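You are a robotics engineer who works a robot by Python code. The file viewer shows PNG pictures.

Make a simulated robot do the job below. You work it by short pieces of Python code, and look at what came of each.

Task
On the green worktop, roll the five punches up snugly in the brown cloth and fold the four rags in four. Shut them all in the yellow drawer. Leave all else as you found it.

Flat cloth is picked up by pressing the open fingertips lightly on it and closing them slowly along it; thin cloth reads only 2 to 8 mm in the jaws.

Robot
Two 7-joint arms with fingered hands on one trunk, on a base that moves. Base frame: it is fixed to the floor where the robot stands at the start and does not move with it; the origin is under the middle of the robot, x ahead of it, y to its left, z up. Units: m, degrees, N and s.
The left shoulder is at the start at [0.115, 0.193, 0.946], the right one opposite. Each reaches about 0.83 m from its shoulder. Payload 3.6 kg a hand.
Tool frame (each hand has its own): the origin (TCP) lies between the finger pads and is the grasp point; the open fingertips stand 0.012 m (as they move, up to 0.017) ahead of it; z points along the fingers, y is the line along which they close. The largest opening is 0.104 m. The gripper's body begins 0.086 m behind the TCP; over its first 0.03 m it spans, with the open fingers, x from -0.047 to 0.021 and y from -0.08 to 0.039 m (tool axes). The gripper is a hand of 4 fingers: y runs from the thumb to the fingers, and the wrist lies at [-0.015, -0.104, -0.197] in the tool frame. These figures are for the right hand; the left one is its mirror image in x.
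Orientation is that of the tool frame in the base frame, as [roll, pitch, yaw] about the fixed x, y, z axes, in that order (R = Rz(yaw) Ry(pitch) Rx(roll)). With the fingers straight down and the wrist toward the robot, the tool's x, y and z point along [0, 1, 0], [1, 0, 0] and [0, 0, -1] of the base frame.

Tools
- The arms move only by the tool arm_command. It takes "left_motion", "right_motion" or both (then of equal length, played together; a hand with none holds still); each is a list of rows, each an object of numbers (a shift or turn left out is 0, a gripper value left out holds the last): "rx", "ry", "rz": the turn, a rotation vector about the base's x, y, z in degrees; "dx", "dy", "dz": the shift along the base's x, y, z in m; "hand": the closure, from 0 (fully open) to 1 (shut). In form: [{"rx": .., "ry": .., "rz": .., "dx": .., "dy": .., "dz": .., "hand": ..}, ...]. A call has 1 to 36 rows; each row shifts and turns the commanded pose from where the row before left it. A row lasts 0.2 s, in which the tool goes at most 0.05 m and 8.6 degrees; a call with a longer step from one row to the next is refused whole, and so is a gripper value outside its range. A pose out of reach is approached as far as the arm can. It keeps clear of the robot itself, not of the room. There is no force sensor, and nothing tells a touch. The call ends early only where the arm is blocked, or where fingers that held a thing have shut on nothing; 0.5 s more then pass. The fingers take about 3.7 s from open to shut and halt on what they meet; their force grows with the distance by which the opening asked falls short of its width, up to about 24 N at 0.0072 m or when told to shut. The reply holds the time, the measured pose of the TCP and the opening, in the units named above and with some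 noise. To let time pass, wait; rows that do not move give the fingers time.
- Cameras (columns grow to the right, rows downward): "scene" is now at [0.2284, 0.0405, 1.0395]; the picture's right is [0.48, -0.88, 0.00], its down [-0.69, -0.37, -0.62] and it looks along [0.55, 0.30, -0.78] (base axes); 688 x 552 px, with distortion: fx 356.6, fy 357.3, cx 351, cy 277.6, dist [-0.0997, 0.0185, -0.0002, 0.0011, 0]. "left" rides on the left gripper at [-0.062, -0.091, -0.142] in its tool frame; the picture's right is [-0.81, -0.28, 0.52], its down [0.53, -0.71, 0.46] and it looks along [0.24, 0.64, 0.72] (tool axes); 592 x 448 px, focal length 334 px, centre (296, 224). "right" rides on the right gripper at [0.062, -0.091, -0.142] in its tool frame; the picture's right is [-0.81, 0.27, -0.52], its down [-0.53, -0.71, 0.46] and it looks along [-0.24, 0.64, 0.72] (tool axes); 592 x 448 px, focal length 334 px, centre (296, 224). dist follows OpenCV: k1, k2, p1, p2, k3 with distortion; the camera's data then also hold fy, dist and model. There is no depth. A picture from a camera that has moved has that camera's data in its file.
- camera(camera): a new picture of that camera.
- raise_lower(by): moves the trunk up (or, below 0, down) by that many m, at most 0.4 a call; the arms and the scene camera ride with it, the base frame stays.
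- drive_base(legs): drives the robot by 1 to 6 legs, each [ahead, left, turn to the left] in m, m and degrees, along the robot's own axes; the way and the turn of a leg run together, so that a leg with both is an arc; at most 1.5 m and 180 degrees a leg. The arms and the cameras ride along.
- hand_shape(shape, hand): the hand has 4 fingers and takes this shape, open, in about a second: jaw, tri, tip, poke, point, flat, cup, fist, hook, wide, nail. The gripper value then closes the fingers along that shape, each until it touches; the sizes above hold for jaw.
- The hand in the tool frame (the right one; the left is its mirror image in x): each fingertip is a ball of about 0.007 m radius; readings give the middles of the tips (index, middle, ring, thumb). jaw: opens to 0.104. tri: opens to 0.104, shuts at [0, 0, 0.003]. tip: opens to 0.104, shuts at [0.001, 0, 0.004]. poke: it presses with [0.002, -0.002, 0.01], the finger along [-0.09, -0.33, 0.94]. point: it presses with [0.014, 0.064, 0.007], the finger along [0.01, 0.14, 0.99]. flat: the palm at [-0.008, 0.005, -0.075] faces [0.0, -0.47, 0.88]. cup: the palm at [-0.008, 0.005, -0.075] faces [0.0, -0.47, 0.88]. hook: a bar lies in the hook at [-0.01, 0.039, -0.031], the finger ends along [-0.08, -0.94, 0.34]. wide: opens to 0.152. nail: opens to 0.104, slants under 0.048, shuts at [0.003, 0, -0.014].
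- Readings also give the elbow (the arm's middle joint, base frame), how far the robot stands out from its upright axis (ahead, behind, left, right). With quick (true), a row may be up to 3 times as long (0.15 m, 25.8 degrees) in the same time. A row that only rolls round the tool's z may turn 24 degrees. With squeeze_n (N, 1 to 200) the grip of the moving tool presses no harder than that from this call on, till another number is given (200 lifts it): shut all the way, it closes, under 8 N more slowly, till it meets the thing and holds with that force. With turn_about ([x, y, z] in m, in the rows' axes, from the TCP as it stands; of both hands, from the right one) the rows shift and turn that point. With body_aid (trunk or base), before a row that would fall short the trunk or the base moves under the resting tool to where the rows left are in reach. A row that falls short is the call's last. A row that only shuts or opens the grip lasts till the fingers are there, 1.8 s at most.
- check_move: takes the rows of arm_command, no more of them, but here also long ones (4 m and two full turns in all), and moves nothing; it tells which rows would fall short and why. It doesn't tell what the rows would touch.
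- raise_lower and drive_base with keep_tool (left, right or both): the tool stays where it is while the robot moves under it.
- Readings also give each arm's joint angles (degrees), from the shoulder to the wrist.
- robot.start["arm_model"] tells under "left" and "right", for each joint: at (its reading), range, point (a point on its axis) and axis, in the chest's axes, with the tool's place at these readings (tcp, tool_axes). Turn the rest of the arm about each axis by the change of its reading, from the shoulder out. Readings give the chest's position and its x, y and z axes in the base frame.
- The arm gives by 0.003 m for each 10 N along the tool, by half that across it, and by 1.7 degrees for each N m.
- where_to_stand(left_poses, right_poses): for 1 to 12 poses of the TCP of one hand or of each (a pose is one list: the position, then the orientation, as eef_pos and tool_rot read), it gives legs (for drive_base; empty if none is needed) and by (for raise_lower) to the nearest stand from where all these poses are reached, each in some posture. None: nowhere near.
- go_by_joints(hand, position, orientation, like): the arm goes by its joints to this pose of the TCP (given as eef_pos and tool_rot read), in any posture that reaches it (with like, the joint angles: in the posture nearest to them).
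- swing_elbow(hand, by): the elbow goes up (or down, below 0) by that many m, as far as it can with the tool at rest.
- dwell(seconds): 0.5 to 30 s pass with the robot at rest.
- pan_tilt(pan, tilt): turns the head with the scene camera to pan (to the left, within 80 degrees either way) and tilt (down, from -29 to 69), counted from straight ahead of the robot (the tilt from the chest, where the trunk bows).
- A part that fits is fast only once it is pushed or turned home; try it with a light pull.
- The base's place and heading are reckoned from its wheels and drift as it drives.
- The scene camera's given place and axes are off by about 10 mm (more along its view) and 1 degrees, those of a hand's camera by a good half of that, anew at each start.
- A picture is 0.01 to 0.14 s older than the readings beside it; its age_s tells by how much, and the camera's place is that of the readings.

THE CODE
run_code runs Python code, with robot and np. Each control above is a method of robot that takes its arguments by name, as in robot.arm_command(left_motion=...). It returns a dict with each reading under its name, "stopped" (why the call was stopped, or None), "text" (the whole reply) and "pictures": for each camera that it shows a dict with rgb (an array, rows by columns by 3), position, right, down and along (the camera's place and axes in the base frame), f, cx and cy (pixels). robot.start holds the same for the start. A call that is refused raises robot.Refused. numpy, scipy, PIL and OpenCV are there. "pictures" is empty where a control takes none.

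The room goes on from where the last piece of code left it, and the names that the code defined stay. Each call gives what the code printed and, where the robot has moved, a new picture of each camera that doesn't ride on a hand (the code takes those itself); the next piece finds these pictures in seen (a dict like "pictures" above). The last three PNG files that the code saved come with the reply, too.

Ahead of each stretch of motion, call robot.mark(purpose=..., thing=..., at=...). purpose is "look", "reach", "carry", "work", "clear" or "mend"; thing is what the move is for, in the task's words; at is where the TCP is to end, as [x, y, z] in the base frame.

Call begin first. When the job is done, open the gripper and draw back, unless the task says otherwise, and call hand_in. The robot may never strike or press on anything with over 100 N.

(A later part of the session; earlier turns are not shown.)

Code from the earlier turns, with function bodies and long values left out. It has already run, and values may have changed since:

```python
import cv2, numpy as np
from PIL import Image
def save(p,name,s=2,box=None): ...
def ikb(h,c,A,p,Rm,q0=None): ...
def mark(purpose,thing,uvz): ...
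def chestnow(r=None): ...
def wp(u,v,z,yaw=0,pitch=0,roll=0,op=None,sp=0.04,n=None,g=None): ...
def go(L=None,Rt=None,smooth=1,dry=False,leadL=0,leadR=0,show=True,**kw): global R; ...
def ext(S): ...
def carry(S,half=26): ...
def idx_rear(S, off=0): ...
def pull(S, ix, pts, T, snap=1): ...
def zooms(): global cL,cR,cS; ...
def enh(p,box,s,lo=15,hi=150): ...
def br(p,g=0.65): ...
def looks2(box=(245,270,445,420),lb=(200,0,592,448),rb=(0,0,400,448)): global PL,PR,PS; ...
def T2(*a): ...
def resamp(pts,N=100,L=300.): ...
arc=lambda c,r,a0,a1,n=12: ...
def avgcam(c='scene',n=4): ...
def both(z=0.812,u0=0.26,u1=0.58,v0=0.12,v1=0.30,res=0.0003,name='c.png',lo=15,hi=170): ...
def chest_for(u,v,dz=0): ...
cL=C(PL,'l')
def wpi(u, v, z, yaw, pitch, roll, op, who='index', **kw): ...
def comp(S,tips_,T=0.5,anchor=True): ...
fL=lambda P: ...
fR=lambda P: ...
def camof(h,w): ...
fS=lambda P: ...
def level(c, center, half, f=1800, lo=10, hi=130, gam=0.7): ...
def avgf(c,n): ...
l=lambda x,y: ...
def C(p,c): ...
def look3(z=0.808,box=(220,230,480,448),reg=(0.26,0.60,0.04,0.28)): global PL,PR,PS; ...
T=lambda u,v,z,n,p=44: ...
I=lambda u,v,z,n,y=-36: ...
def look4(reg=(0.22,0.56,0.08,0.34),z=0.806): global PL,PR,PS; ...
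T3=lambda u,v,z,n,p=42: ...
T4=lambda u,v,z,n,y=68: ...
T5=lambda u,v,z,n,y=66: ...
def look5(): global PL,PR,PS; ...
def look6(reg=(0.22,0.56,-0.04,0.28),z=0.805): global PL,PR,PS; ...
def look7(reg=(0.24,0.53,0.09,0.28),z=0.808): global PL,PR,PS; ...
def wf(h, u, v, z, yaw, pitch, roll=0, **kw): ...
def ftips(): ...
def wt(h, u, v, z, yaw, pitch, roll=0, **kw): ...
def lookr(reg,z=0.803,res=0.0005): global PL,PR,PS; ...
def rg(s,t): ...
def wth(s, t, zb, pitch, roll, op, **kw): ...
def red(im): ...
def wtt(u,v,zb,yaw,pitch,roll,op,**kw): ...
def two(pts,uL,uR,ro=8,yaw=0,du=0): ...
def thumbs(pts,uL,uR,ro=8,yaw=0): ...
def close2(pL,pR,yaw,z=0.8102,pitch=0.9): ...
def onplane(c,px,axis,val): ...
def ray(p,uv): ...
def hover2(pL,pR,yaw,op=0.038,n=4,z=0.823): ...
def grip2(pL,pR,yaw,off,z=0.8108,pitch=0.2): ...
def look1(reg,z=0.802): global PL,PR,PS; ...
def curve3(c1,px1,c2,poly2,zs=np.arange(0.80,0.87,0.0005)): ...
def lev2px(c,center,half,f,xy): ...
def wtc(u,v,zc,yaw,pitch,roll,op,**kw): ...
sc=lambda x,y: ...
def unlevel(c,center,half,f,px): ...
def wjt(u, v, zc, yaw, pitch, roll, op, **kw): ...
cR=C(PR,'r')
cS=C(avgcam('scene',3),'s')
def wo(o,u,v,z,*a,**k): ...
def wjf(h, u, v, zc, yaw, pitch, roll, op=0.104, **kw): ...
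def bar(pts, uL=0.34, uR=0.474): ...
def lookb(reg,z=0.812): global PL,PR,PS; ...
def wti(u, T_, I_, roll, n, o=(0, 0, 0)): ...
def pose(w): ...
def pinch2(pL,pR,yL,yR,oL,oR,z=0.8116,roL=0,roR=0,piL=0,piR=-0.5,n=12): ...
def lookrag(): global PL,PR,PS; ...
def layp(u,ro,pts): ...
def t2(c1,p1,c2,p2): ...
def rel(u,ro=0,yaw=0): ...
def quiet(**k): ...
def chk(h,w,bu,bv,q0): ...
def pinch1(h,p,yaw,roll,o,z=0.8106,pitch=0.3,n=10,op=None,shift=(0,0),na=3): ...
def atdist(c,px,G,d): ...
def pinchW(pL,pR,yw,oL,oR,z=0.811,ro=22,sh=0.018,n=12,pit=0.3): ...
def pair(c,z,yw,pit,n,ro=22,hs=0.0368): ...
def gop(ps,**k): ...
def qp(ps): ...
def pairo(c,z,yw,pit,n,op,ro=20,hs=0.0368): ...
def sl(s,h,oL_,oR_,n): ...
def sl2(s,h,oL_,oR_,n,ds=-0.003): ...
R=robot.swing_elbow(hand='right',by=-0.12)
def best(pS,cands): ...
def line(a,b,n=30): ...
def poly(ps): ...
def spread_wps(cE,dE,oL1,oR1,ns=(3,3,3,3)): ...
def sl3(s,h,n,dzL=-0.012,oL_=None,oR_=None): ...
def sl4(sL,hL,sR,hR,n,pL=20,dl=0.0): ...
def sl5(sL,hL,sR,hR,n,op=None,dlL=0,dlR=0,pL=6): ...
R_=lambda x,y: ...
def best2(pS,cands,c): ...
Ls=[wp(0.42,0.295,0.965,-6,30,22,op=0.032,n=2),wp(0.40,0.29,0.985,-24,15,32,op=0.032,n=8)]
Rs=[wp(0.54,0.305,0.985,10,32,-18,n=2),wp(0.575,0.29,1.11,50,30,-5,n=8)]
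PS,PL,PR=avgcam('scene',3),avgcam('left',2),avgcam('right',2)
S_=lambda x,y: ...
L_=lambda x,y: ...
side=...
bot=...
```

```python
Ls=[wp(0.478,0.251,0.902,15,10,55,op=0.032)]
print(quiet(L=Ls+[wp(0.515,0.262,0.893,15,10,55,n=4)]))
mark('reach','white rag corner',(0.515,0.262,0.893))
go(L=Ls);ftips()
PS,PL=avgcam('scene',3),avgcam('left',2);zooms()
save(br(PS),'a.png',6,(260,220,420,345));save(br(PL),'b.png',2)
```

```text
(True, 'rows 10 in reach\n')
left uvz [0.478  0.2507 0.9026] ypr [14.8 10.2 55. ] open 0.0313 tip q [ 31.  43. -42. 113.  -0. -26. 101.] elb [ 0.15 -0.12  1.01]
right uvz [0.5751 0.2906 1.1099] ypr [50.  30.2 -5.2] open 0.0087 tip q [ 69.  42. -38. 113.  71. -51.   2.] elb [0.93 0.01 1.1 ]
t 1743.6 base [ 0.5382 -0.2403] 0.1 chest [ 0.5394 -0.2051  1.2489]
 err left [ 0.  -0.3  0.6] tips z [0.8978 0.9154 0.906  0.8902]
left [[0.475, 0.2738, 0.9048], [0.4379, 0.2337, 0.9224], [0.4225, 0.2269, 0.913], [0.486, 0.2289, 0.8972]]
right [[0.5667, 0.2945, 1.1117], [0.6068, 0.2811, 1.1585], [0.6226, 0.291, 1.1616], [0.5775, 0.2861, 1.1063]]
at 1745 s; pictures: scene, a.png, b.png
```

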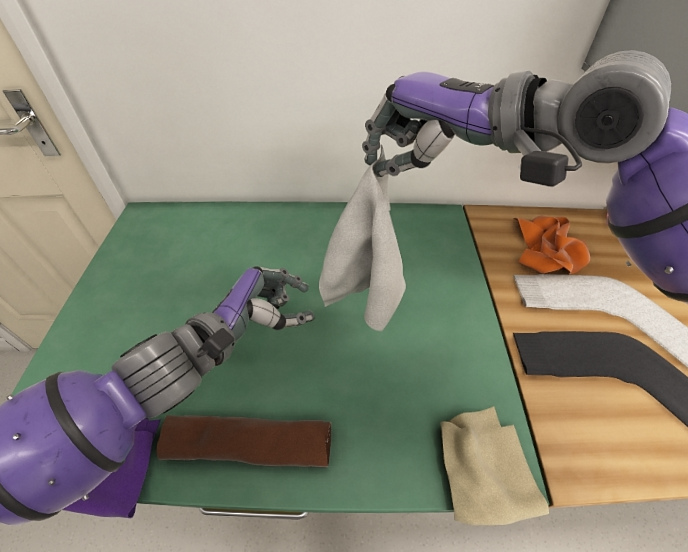

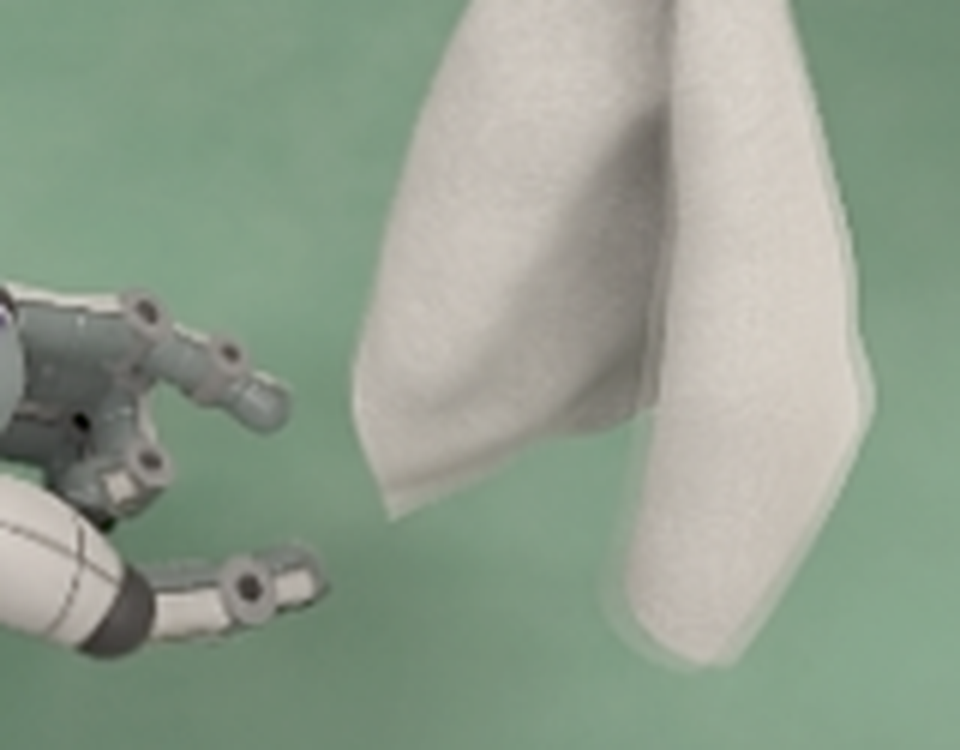

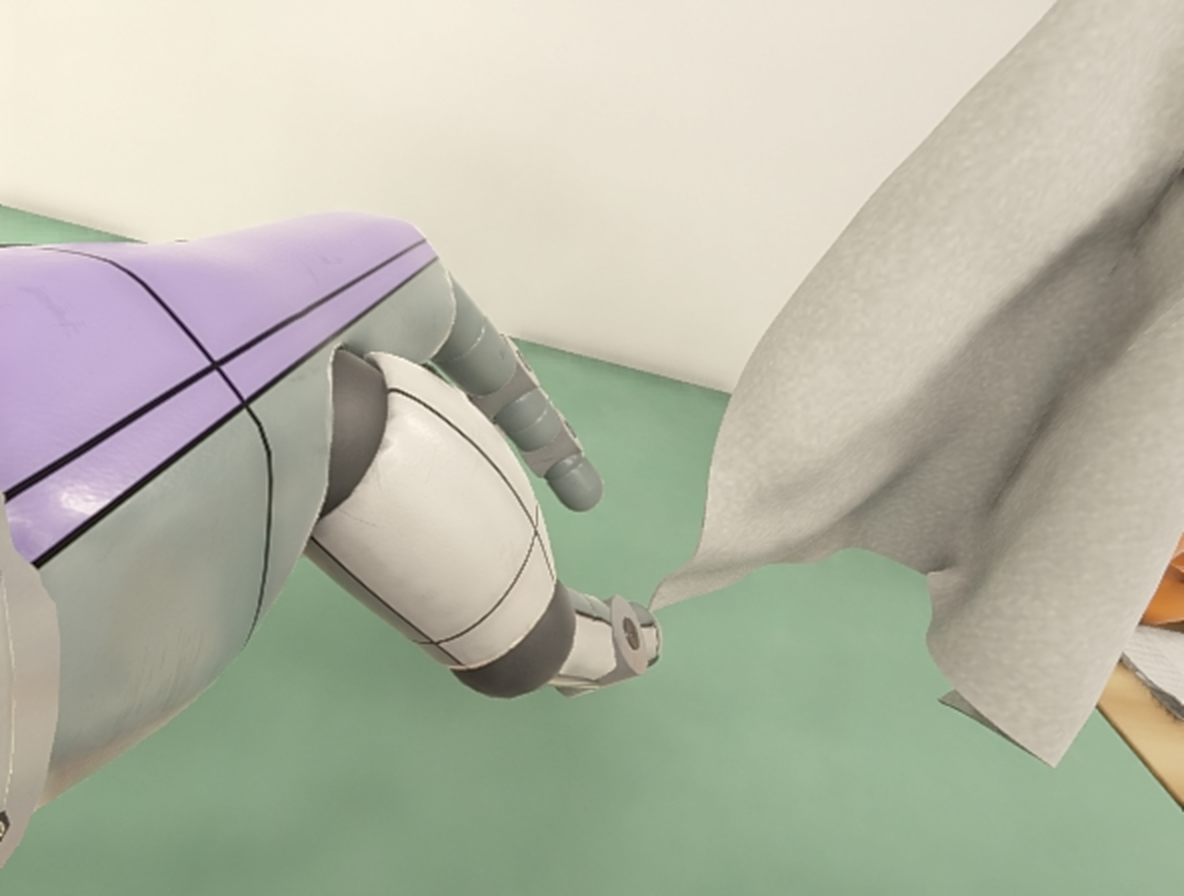

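```python
PS,PL=avgcam('scene',3),avgcam('left',2);zooms()
save(br(PS),'a.png',8,(295,260,375,325));save(br(PL),'b.png',5,(290,190,450,330))
```

```text
at 1745 s; pictures: a.png, b.png
```

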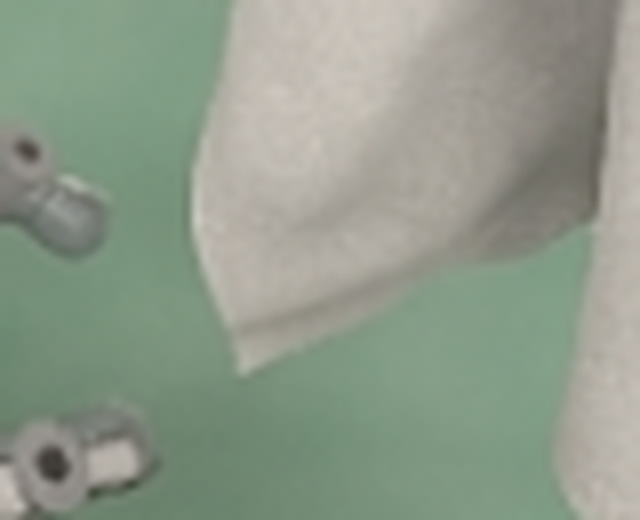

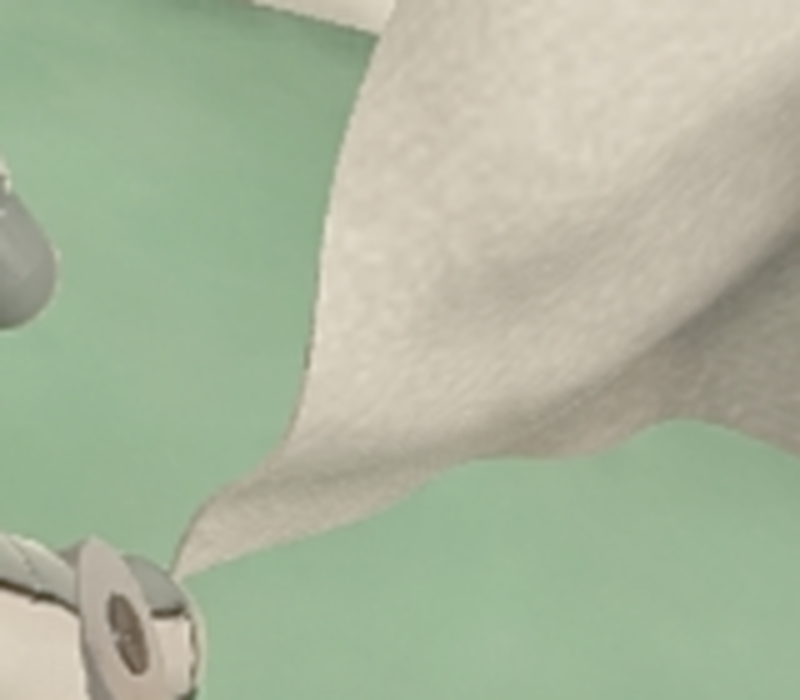

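```python
X,e=t2(cS,(325.4,307.1),cL,(324.4,307));print(X,e)
assert np.linalg.norm(X-[0.504,0.261,0.872])<0.009
G_=X+np.array([0.0115,0.001,0.020])
try: go(L=[wp(*G_,15,10,55,op=0.028,n=4),wp(*G_,15,10,55,g=1,n=8),wp(*G_,15,10,55,g=1,n=2)],smooth=0,squeeze_n=7)
except RuntimeError as e: print(e)
PS,PL=avgcam('scene',2),avgcam('left',1)
PS,PL=avgcam('scene',3),avgcam('left',2);zooms()
save(br(PS),'a.png',6,(270,220,430,345));save(br(PL),'b.png',2);ftips()
```

```text
[0.506 0.262 0.871] 0.0
left uvz [0.518  0.2625 0.8913] ypr [14.9 10.2 54.9] open 0.0046 tip q [ 33.  35. -44. 109.  -3. -28.  98.] elb [ 0.19 -0.11  0.98]
right uvz [0.575  0.2907 1.1097] ypr [50.  30.2 -5.2] open 0.0087 tip q [ 69.  42. -39. 113.  71. -51.   2.] elb [0.93 0.01 1.1 ]
t 1749.3 base [ 0.5383 -0.2402] -0.0 chest [ 0.5393 -0.205   1.2489]
 err left [ 0.5 -0.5  0.3] tips z [0.8845 0.9085 0.8992 0.8821]
left [[0.5193, 0.2699, 0.8915], [0.4707, 0.2425, 0.9155], [0.4561, 0.2373, 0.9062], [0.5218, 0.2554, 0.8891]]
right [[0.5667, 0.2946, 1.1115], [0.6067, 0.2813, 1.1583], [0.6225, 0.2911, 1.1614], [0.5774, 0.2862, 1.1061]]
at 1749 s; pictures: scene, a.png, b.png
```

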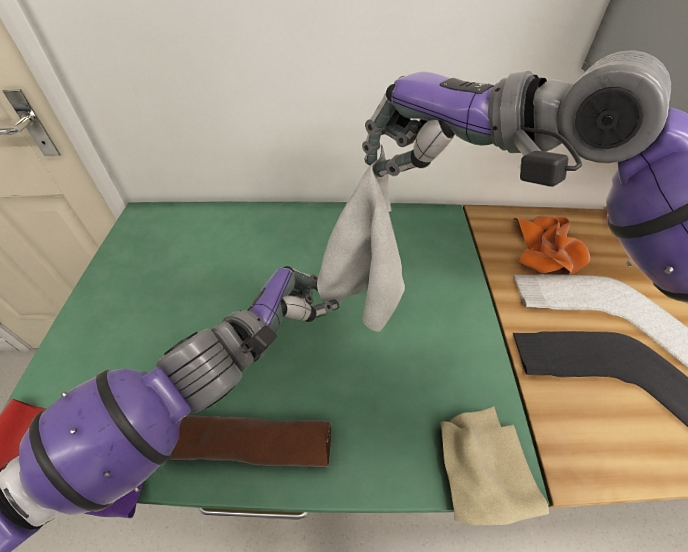

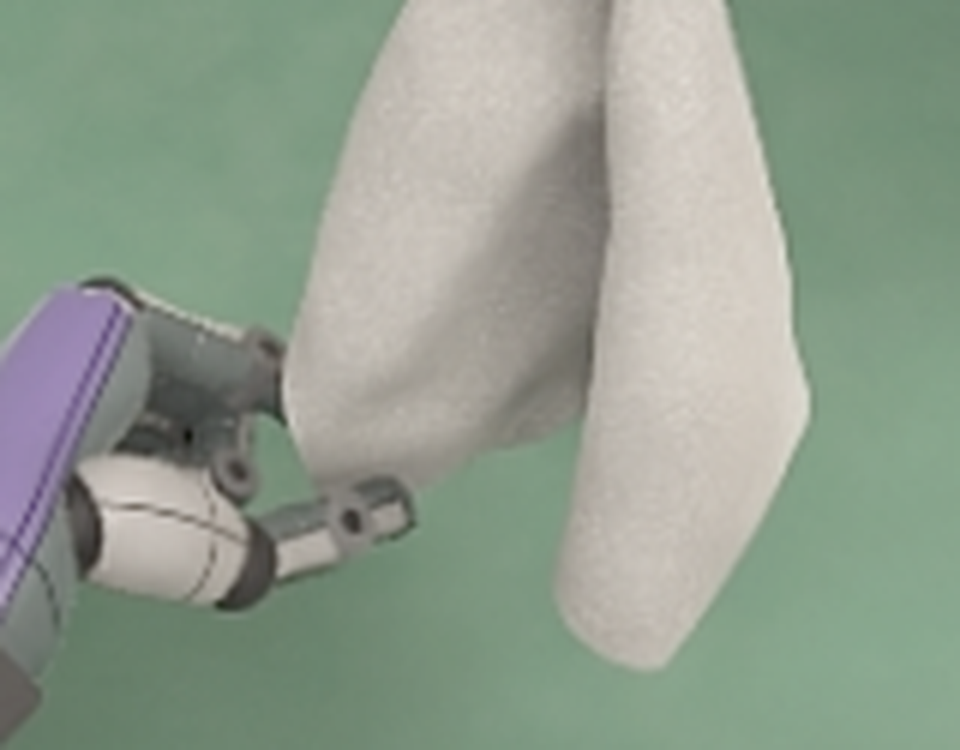

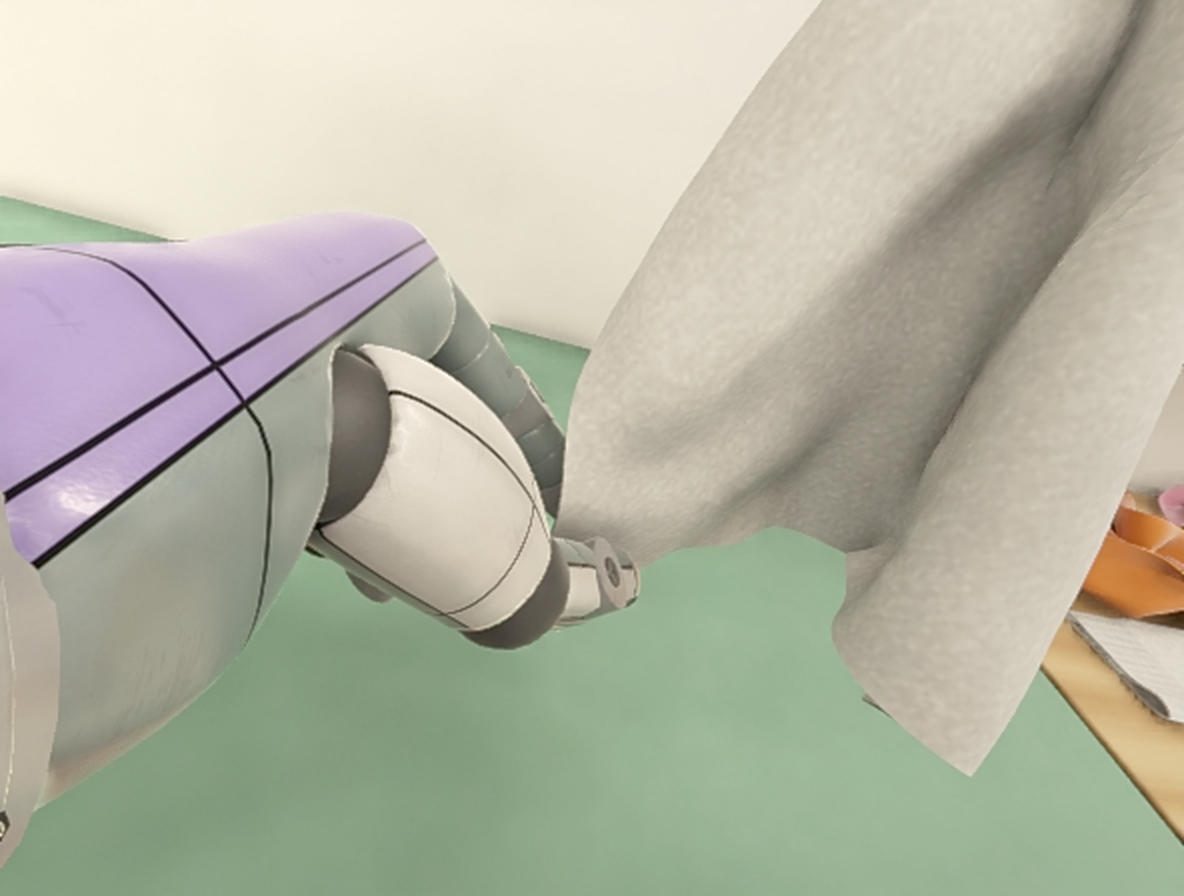

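```python
Ls=[wp(0.455,0.285,0.98,-8,14,35,n=4),wp(0.455,0.315,1.09,-38,20,10,n=5),wp(0.515,0.33,1.155,-64,25,-15,n=5)]
Rs=[wp(0.615,0.275,1.10,52,28,0,n=4),wp(0.65,0.255,1.055,58,24,6,n=5),wp(0.645,0.24,1.01,62,20,12,n=5)]
print(quiet(L=Ls,Rt=Rs))
mark('mend','white rag',(0.515,0.33,1.155))
go(L=Ls,Rt=Rs,squeeze_n=7,show=False)
try: go(Rt=[wp(0.645,0.24,1.01,62,20,12,op=0.028,n=5)],smooth=0,show=False)
except RuntimeError as e: print(e)
go(Rt=[wp(0.67,0.20,1.02,62,18,22,op=0.032,n=3)])
PS,PR=avgcam('scene',3),avgcam('right',3)
PS,PL,PR=avgcam('scene',3),avgcam('left',1),avgcam('right',2);zooms()
save(br(PS),'a.png',3,(230,80,500,360));save(br(PR),'b.png',2);save(br(PL),'c.png',1.2)
```

```text
(True, 'rows 14 in reach\n')
left uvz [0.5157 0.3294 1.1551] ypr [-64.1  24.8 -14.9] open 0.0046 tip q [110.  46. -80. 106.  78. -36.  -0.] elb [0.14 0.05 1.24]
right uvz [0.6701 0.2006 1.0194] ypr [62.2 18.2 21.9] open 0.0313 tip q [ 46.  65. -35. 137.  50. -45.  -2.] elb [ 1.01 -0.1   1.12]
t 1757.6 base [ 0.5383 -0.2402] 0.1 chest [ 0.5394 -0.2049  1.2491]
 err right [ 0.1  0.6 -0.6] tips z [1.0162 1.0554 1.0673 1.0018]
at 1761 s; pictures: scene, a.png, b.png, c.png
```

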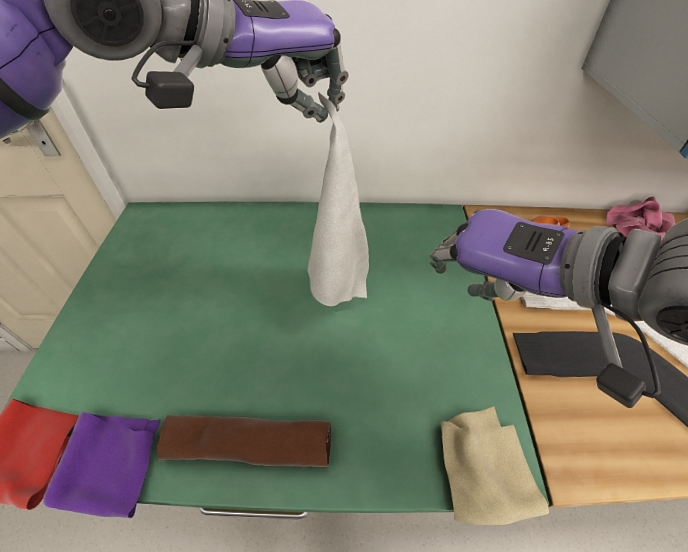

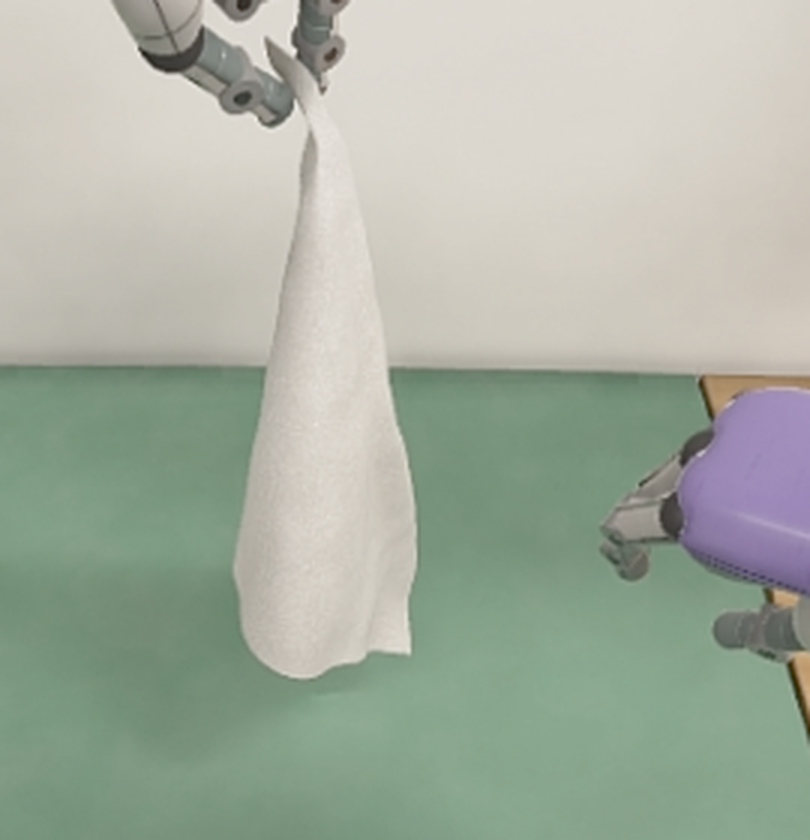

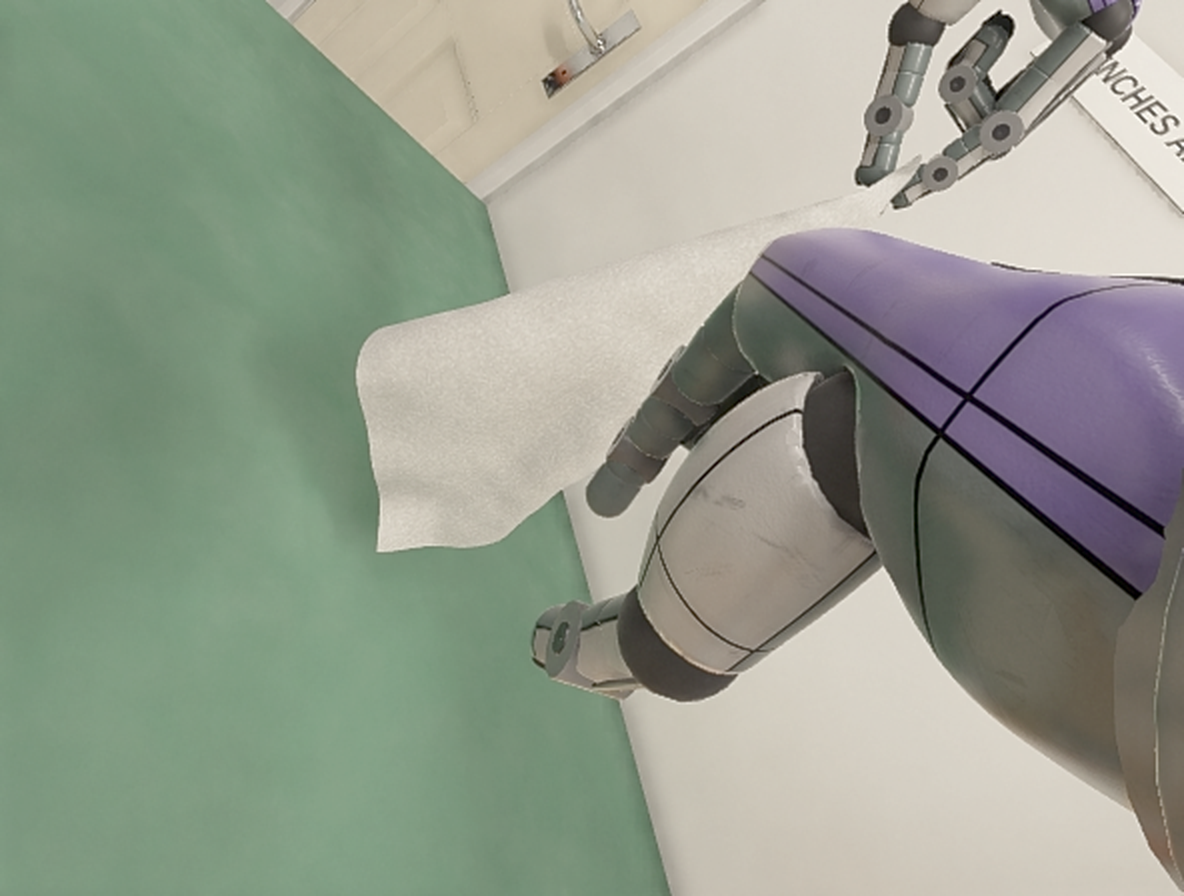

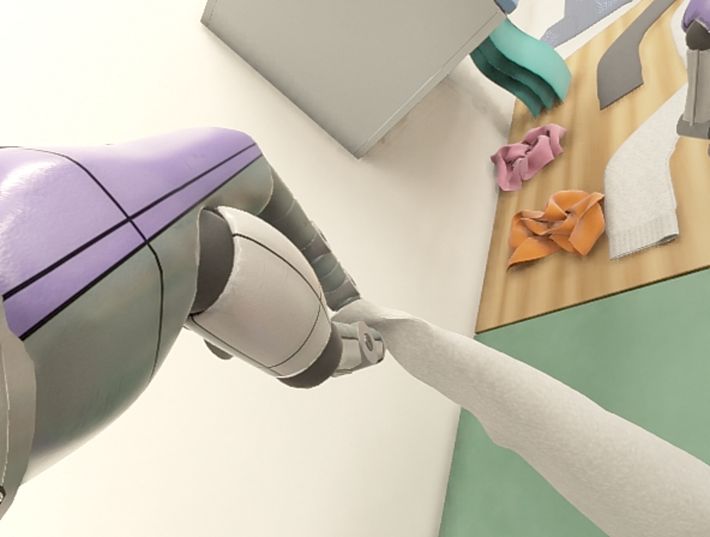

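```python
PS,PR=avgcam('scene',3),avgcam('right',2);zooms()
save(br(PS),'a.png',8,(295,220,395,320));save(br(PR),'b.png',5,(160,140,320,300))
```

```text
at 1761 s; pictures: a.png, b.png
```

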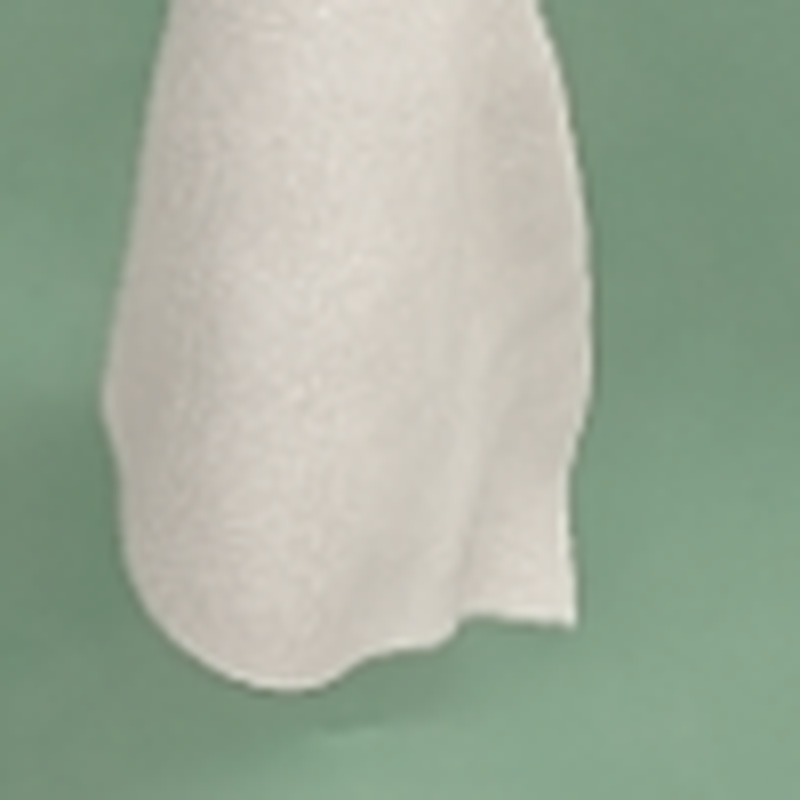

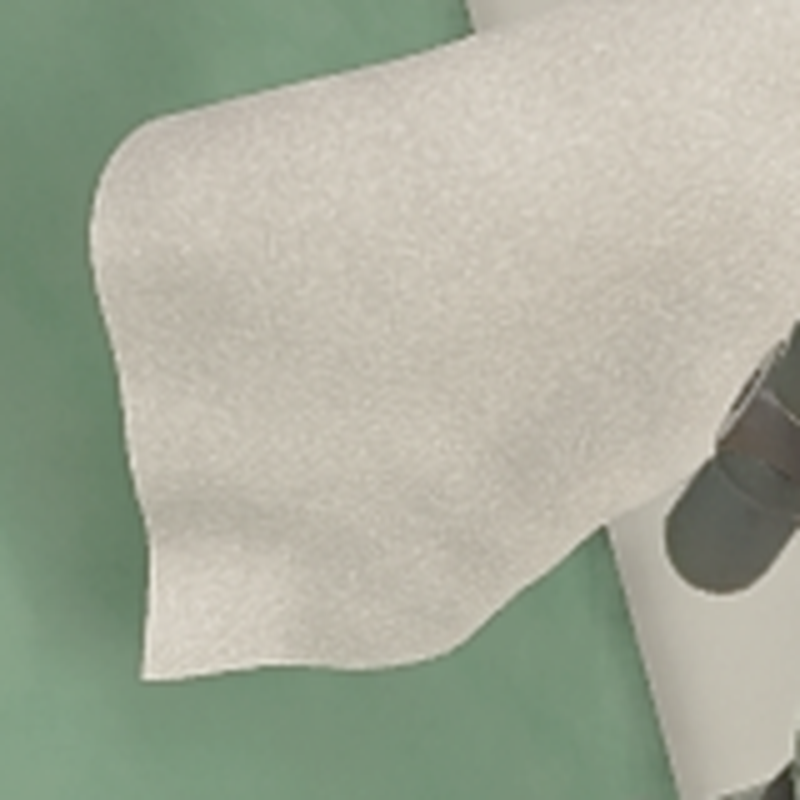

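```python
S_=lambda x,y:(295+x/8,220+y/8);R_=lambda x,y:(160+x/5,140+y/5)
print('corner',t2(cS,S_(577,629),cR,R_(141,681)))
side=poly([R_(*p) for p in [(141,681),(200,675),(270,664),(370,670),(450,655),(520,595),(605,525),(670,485)]])
bot=poly([R_(*p) for p in [(141,681),(147,620),(150,545),(130,460),(118,360),(95,270),(92,200),(120,140)]])
for p in [(573,580),(568,520),(570,470),(588,410),(592,320),(578,170),(555,60)]: print('side',p,best2(S_(*p),side,cR))
for p in [(530,621),(480,614),(445,640),(380,654),(300,690),(220,675)]: print('bot',p,best2(S_(*p),bot,cR))
```

```text
corner (array([0.574, 0.306, 0.838]), 0.001)
side (573, 580) (0.0001, array([0.573, 0.316, 0.842]), array([196.7, 275.3]))
side (568, 520) (0.0002, array([0.572, 0.327, 0.849]), array([207.7, 273.8]))
side (570, 470) (0.0001, array([0.572, 0.336, 0.856]), array([217.4, 273. ]))
side (588, 410) (0.0001, array([0.576, 0.344, 0.866]), array([229.2, 273.7]))
side (592, 320) (0.0001, array([0.576, 0.358, 0.879]), array([245.6, 271.8]))
side (578, 170) (0.0001, array([0.571, 0.352, 0.929]), array([275.7, 249.3]))
side (555, 60) (0.0009, array([0.565, 0.358, 0.953]), array([294., 237.]))
bot (530, 621) (0.0, array([0.564, 0.296, 0.854]), array([189.6, 259.9]))
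bot (480, 614) (0.0, array([0.553, 0.295, 0.857]), array([190., 250.]))
bot (445, 640) (0.0, array([0.546, 0.276, 0.872]), array([186.4, 233.8]))
bot (380, 654) (0.0001, array([0.533, 0.265, 0.883]), array([184. , 215.4]))
bot (300, 690) (0.0, array([0.52 , 0.24 , 0.904]), array([178.6, 185.8]))
bot (220, 675) (0.0, array([0.504, 0.25 , 0.896]), array([178.4, 181. ]))
at 1761 s; pictures: none, as the robot has not moved
```

```python
for o in [(20,25,10),(25,35,15),(10,30,0),(30,40,10)]:
    w=wp(0.50,0.33,1.155,*o);c_,A_=chestnow()
    q,e,p=ikb('left',c_,A_,w['p'],w['R'],np.array(R['left_joint angles']))
    print(o,quiet(L=[w]),np.round(q),round(e,1))
```

```text
(20, 25, 10) (True, 'rows 10 in reach\n') [120.  27. -93. 114.  36. -96. 105.] 0.0
(25, 35, 15) (True, 'rows 10 in reach\n') [ 62.   0. -36. 118. -28. -98.  47.] 0.0
(10, 30, 0) (True, 'rows 9 in reach\n') [119.  27. -93. 115.  30. -96.  95.] 0.0
(30, 40, 10) (True, 'rows 11 in reach\n') [ 61.  -5. -39. 113. -43. -98.  46.] 0.0
at 1761 s; pictures: scene
```

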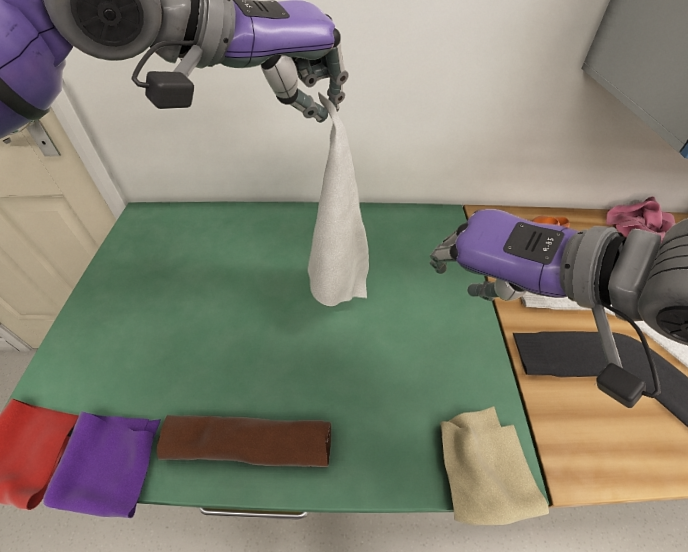

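```python
mark('mend','white rag',(0.50,0.33,1.155))
go(L=[wp(0.50,0.33,1.155,20,28,15,n=13)],squeeze_n=7)
PS,PR=avgcam('scene',3),avgcam('right',3)
PS,PL,PR=avgcam('scene',3),avgcam('left',1),avgcam('right',2);zooms()
save(br(PS),'a.png',3,(220,80,490,360));save(br(PR),'b.png',2);save(br(PL),'c.png',1.2)
```

```text
left uvz [0.5013 0.33   1.1553] ypr [20.1 28.  15.1] open 0.0043 tip q [  98.   28.  -71.  118.   18. -100.   91.] elb [0.23 0.1  1.19]
right uvz [0.67   0.2006 1.0194] ypr [62.2 18.2 21.8] open 0.0313 tip q [ 46.  65. -36. 137.  50. -45.  -2.] elb [ 1.01 -0.1   1.12]
t 1764.4 base [ 0.5383 -0.2402] 0.1 chest [ 0.5395 -0.2056  1.2503]
 err left [ 1.3 -0.   0.3] tips z [1.1489 1.195  1.1972 1.1428]
at 1766 s; pictures: scene, a.png, b.png, c.png
```

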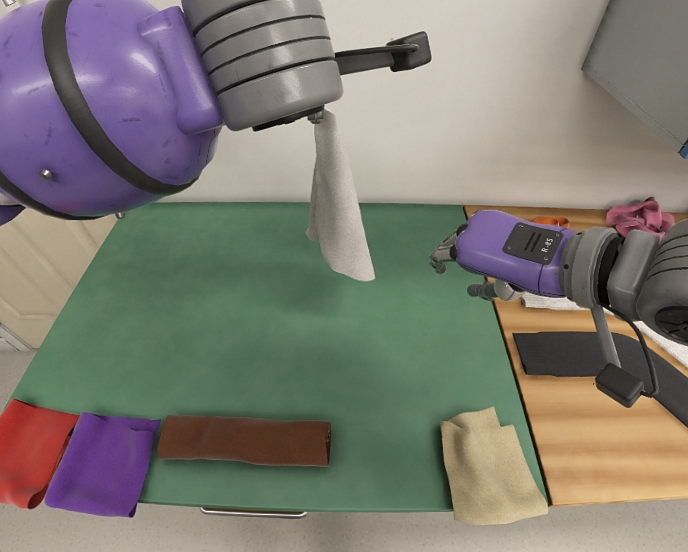

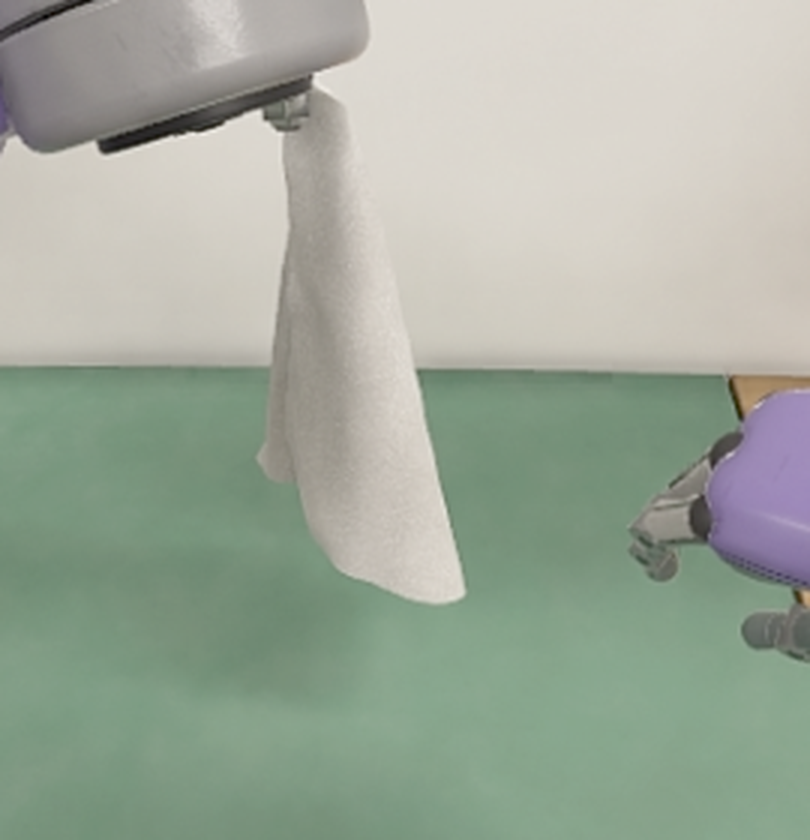

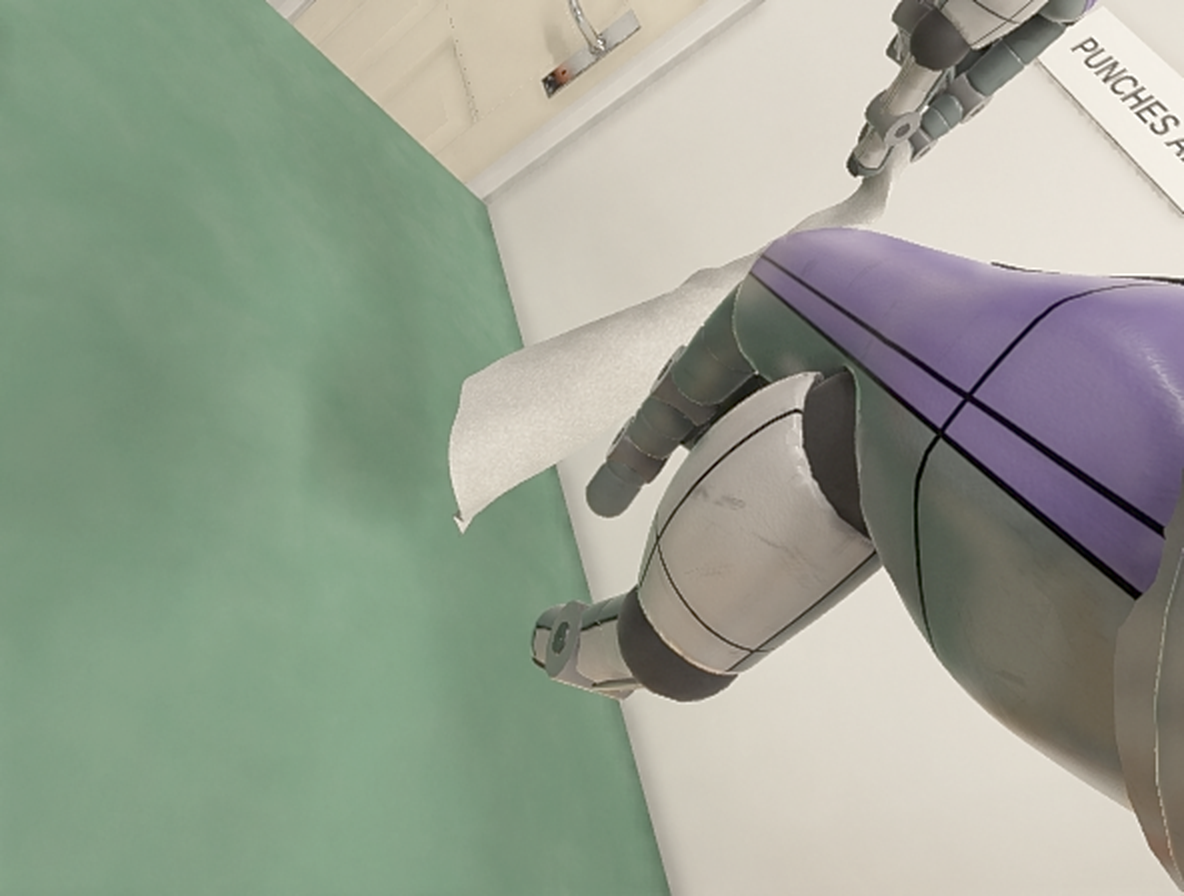

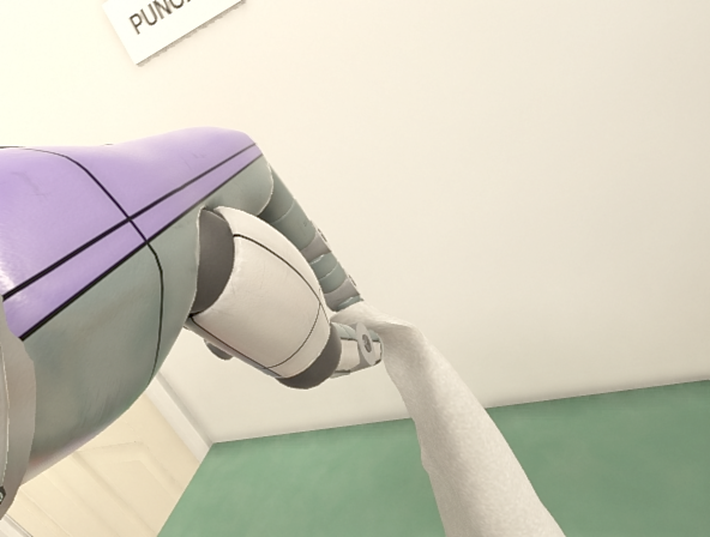

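```python
for o in [(-64,10,-70),(-64,0,-70),(-75,5,-75),(-50,10,-65)]:
    w=wp(0.48,0.35,1.155,*o)
    q,e,p=ikb('left',c_,A_,w['p'],w['R'],np.array(R['left_joint angles']))
    print(o,quiet(L=[wp(0.49,0.34,1.155,-30,22,-15),w]),np.round(q),round(e,1))
```

```text
(-64, 10, -70) (True, 'rows 14 in reach\n') [ 77.  32. -57. 122.   3. -71. -11.] 0.0
(-64, 0, -70) (True, 'rows 14 in reach\n') [ 90.  34. -68. 120.  12. -76. -11.] 0.0
(-75, 5, -75) (True, 'rows 15 in reach\n') [ 76.  38. -56. 123.  10. -58. -21.] 0.0
(-50, 10, -65) (True, 'rows 13 in reach\n') [ 77.  21. -55. 118.  -4. -87.  -9.] 0.0
at 1766 s; pictures: scene
```

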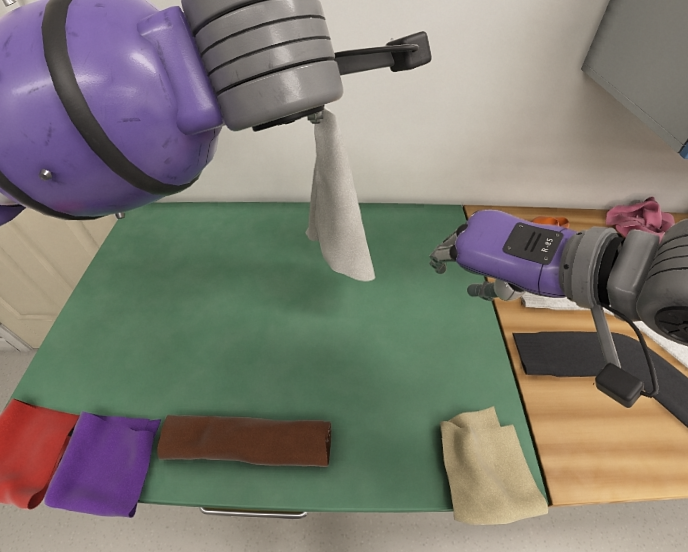

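```python
mark('mend','white rag',(0.48,0.35,1.155))
go(L=[wp(0.49,0.34,1.155,-30,20,-15),wp(0.48,0.35,1.155,-70,0,-72)],squeeze_n=7)
PS,PR=avgcam('scene',3),avgcam('right',3)
PS,PL,PR=avgcam('scene',3),avgcam('left',2),avgcam('right',2);zooms()
save(br(PS),'a.png',3,(200,80,470,360));save(br(PR),'b.png',1.5);save(br(PL),'c.png',1.5)
```

```text
left uvz [0.4807 0.3498 1.1555] ypr [-70.1   0.1 -71.9] open 0.0043 tip q [113.  41. -95. 122.  14. -62.   8.] elb [0.17 0.07 1.25]
right uvz [0.67   0.2006 1.0195] ypr [62.2 18.2 21.8] open 0.0313 tip q [ 46.  65. -35. 137.  50. -45.  -2.] elb [ 1.01 -0.1   1.12]
t 1769.3 base [ 0.5383 -0.2402] -0.0 chest [ 0.5394 -0.2052  1.2493]
 err left [ 0.7 -0.2  0.5] tips z [1.1466 1.1738 1.193  1.1465]
at 1774 s; pictures: scene, a.png, b.png, c.png
```

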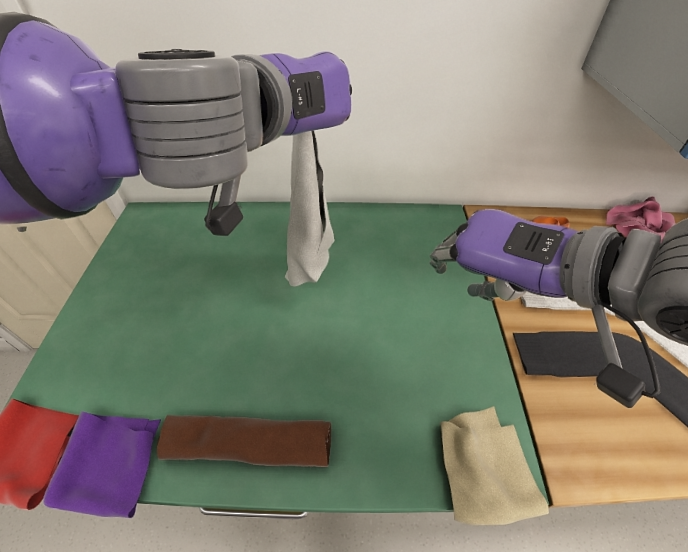

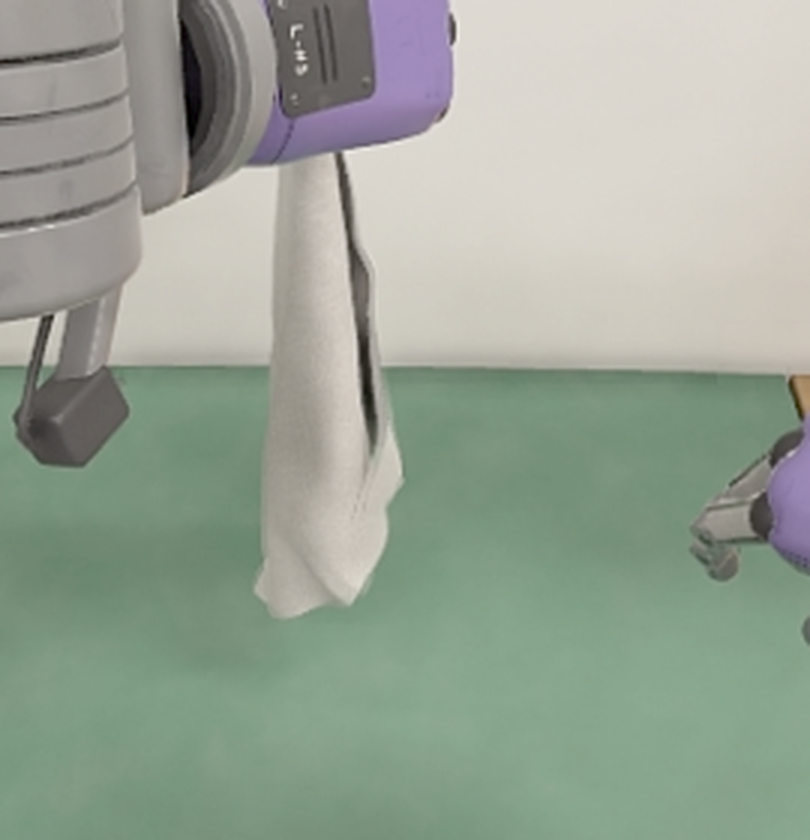

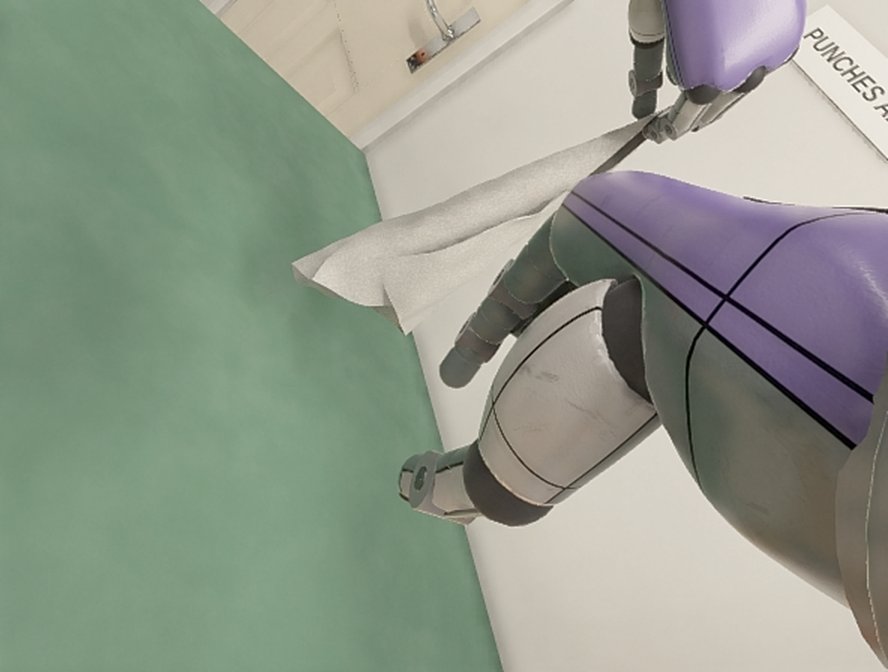

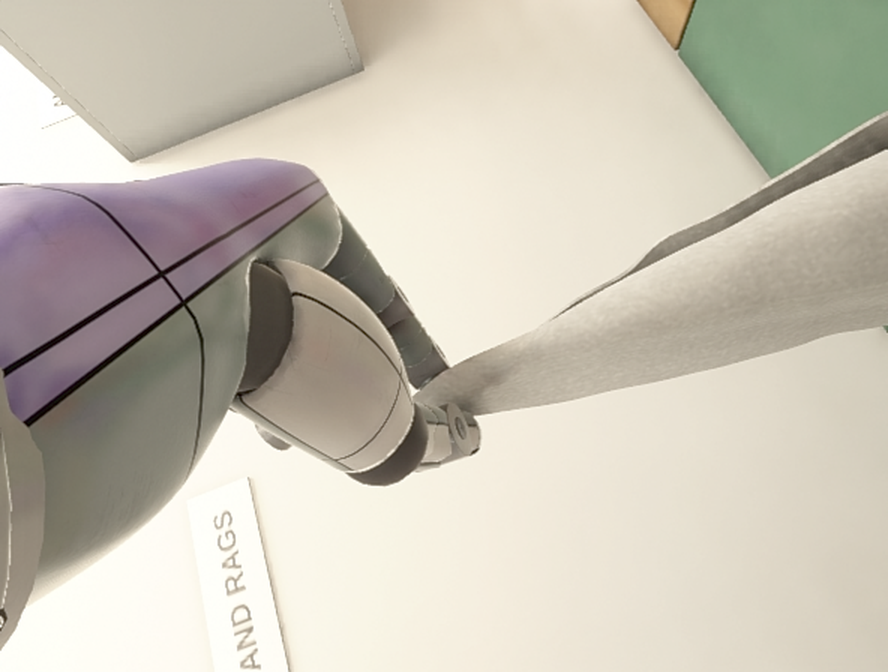

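```python
w=wp(0.48,0.35,1.16,-70,22,-68,n=5);print(quiet(L=[w]))
go(L=[w],squeeze_n=7)
PS,PR=avgcam('scene',3),avgcam('right',3)
PS,PL,PR=avgcam('scene',3),avgcam('left',2),avgcam('right',2);zooms()
save(br(PS),'a.png',4,(230,110,410,320));save(br(PR),'b.png',3,(140,50,460,300));save(br(PL),'c.png',1.2)
```

```text
(True, 'rows 5 in reach\n')
left uvz [0.4803 0.3495 1.1603] ypr [-70.1  21.8 -68.1] open 0.0043 tip q [102.  46. -88. 124.  -4. -56.  28.] elb [0.14 0.05 1.21]
right uvz [0.6701 0.2006 1.0194] ypr [62.2 18.2 21.8] open 0.0313 tip q [ 46.  65. -35. 137.  50. -45.  -2.] elb [ 1.01 -0.1   1.12]
t 1775.7 base [ 0.5383 -0.2402] -0.0 chest [ 0.5395 -0.2053  1.2496]
 err left [ 0.3 -0.5  0.3] tips z [1.1538 1.1792 1.1966 1.1495]
at 1776 s; pictures: scene, a.png, b.png, c.png
```

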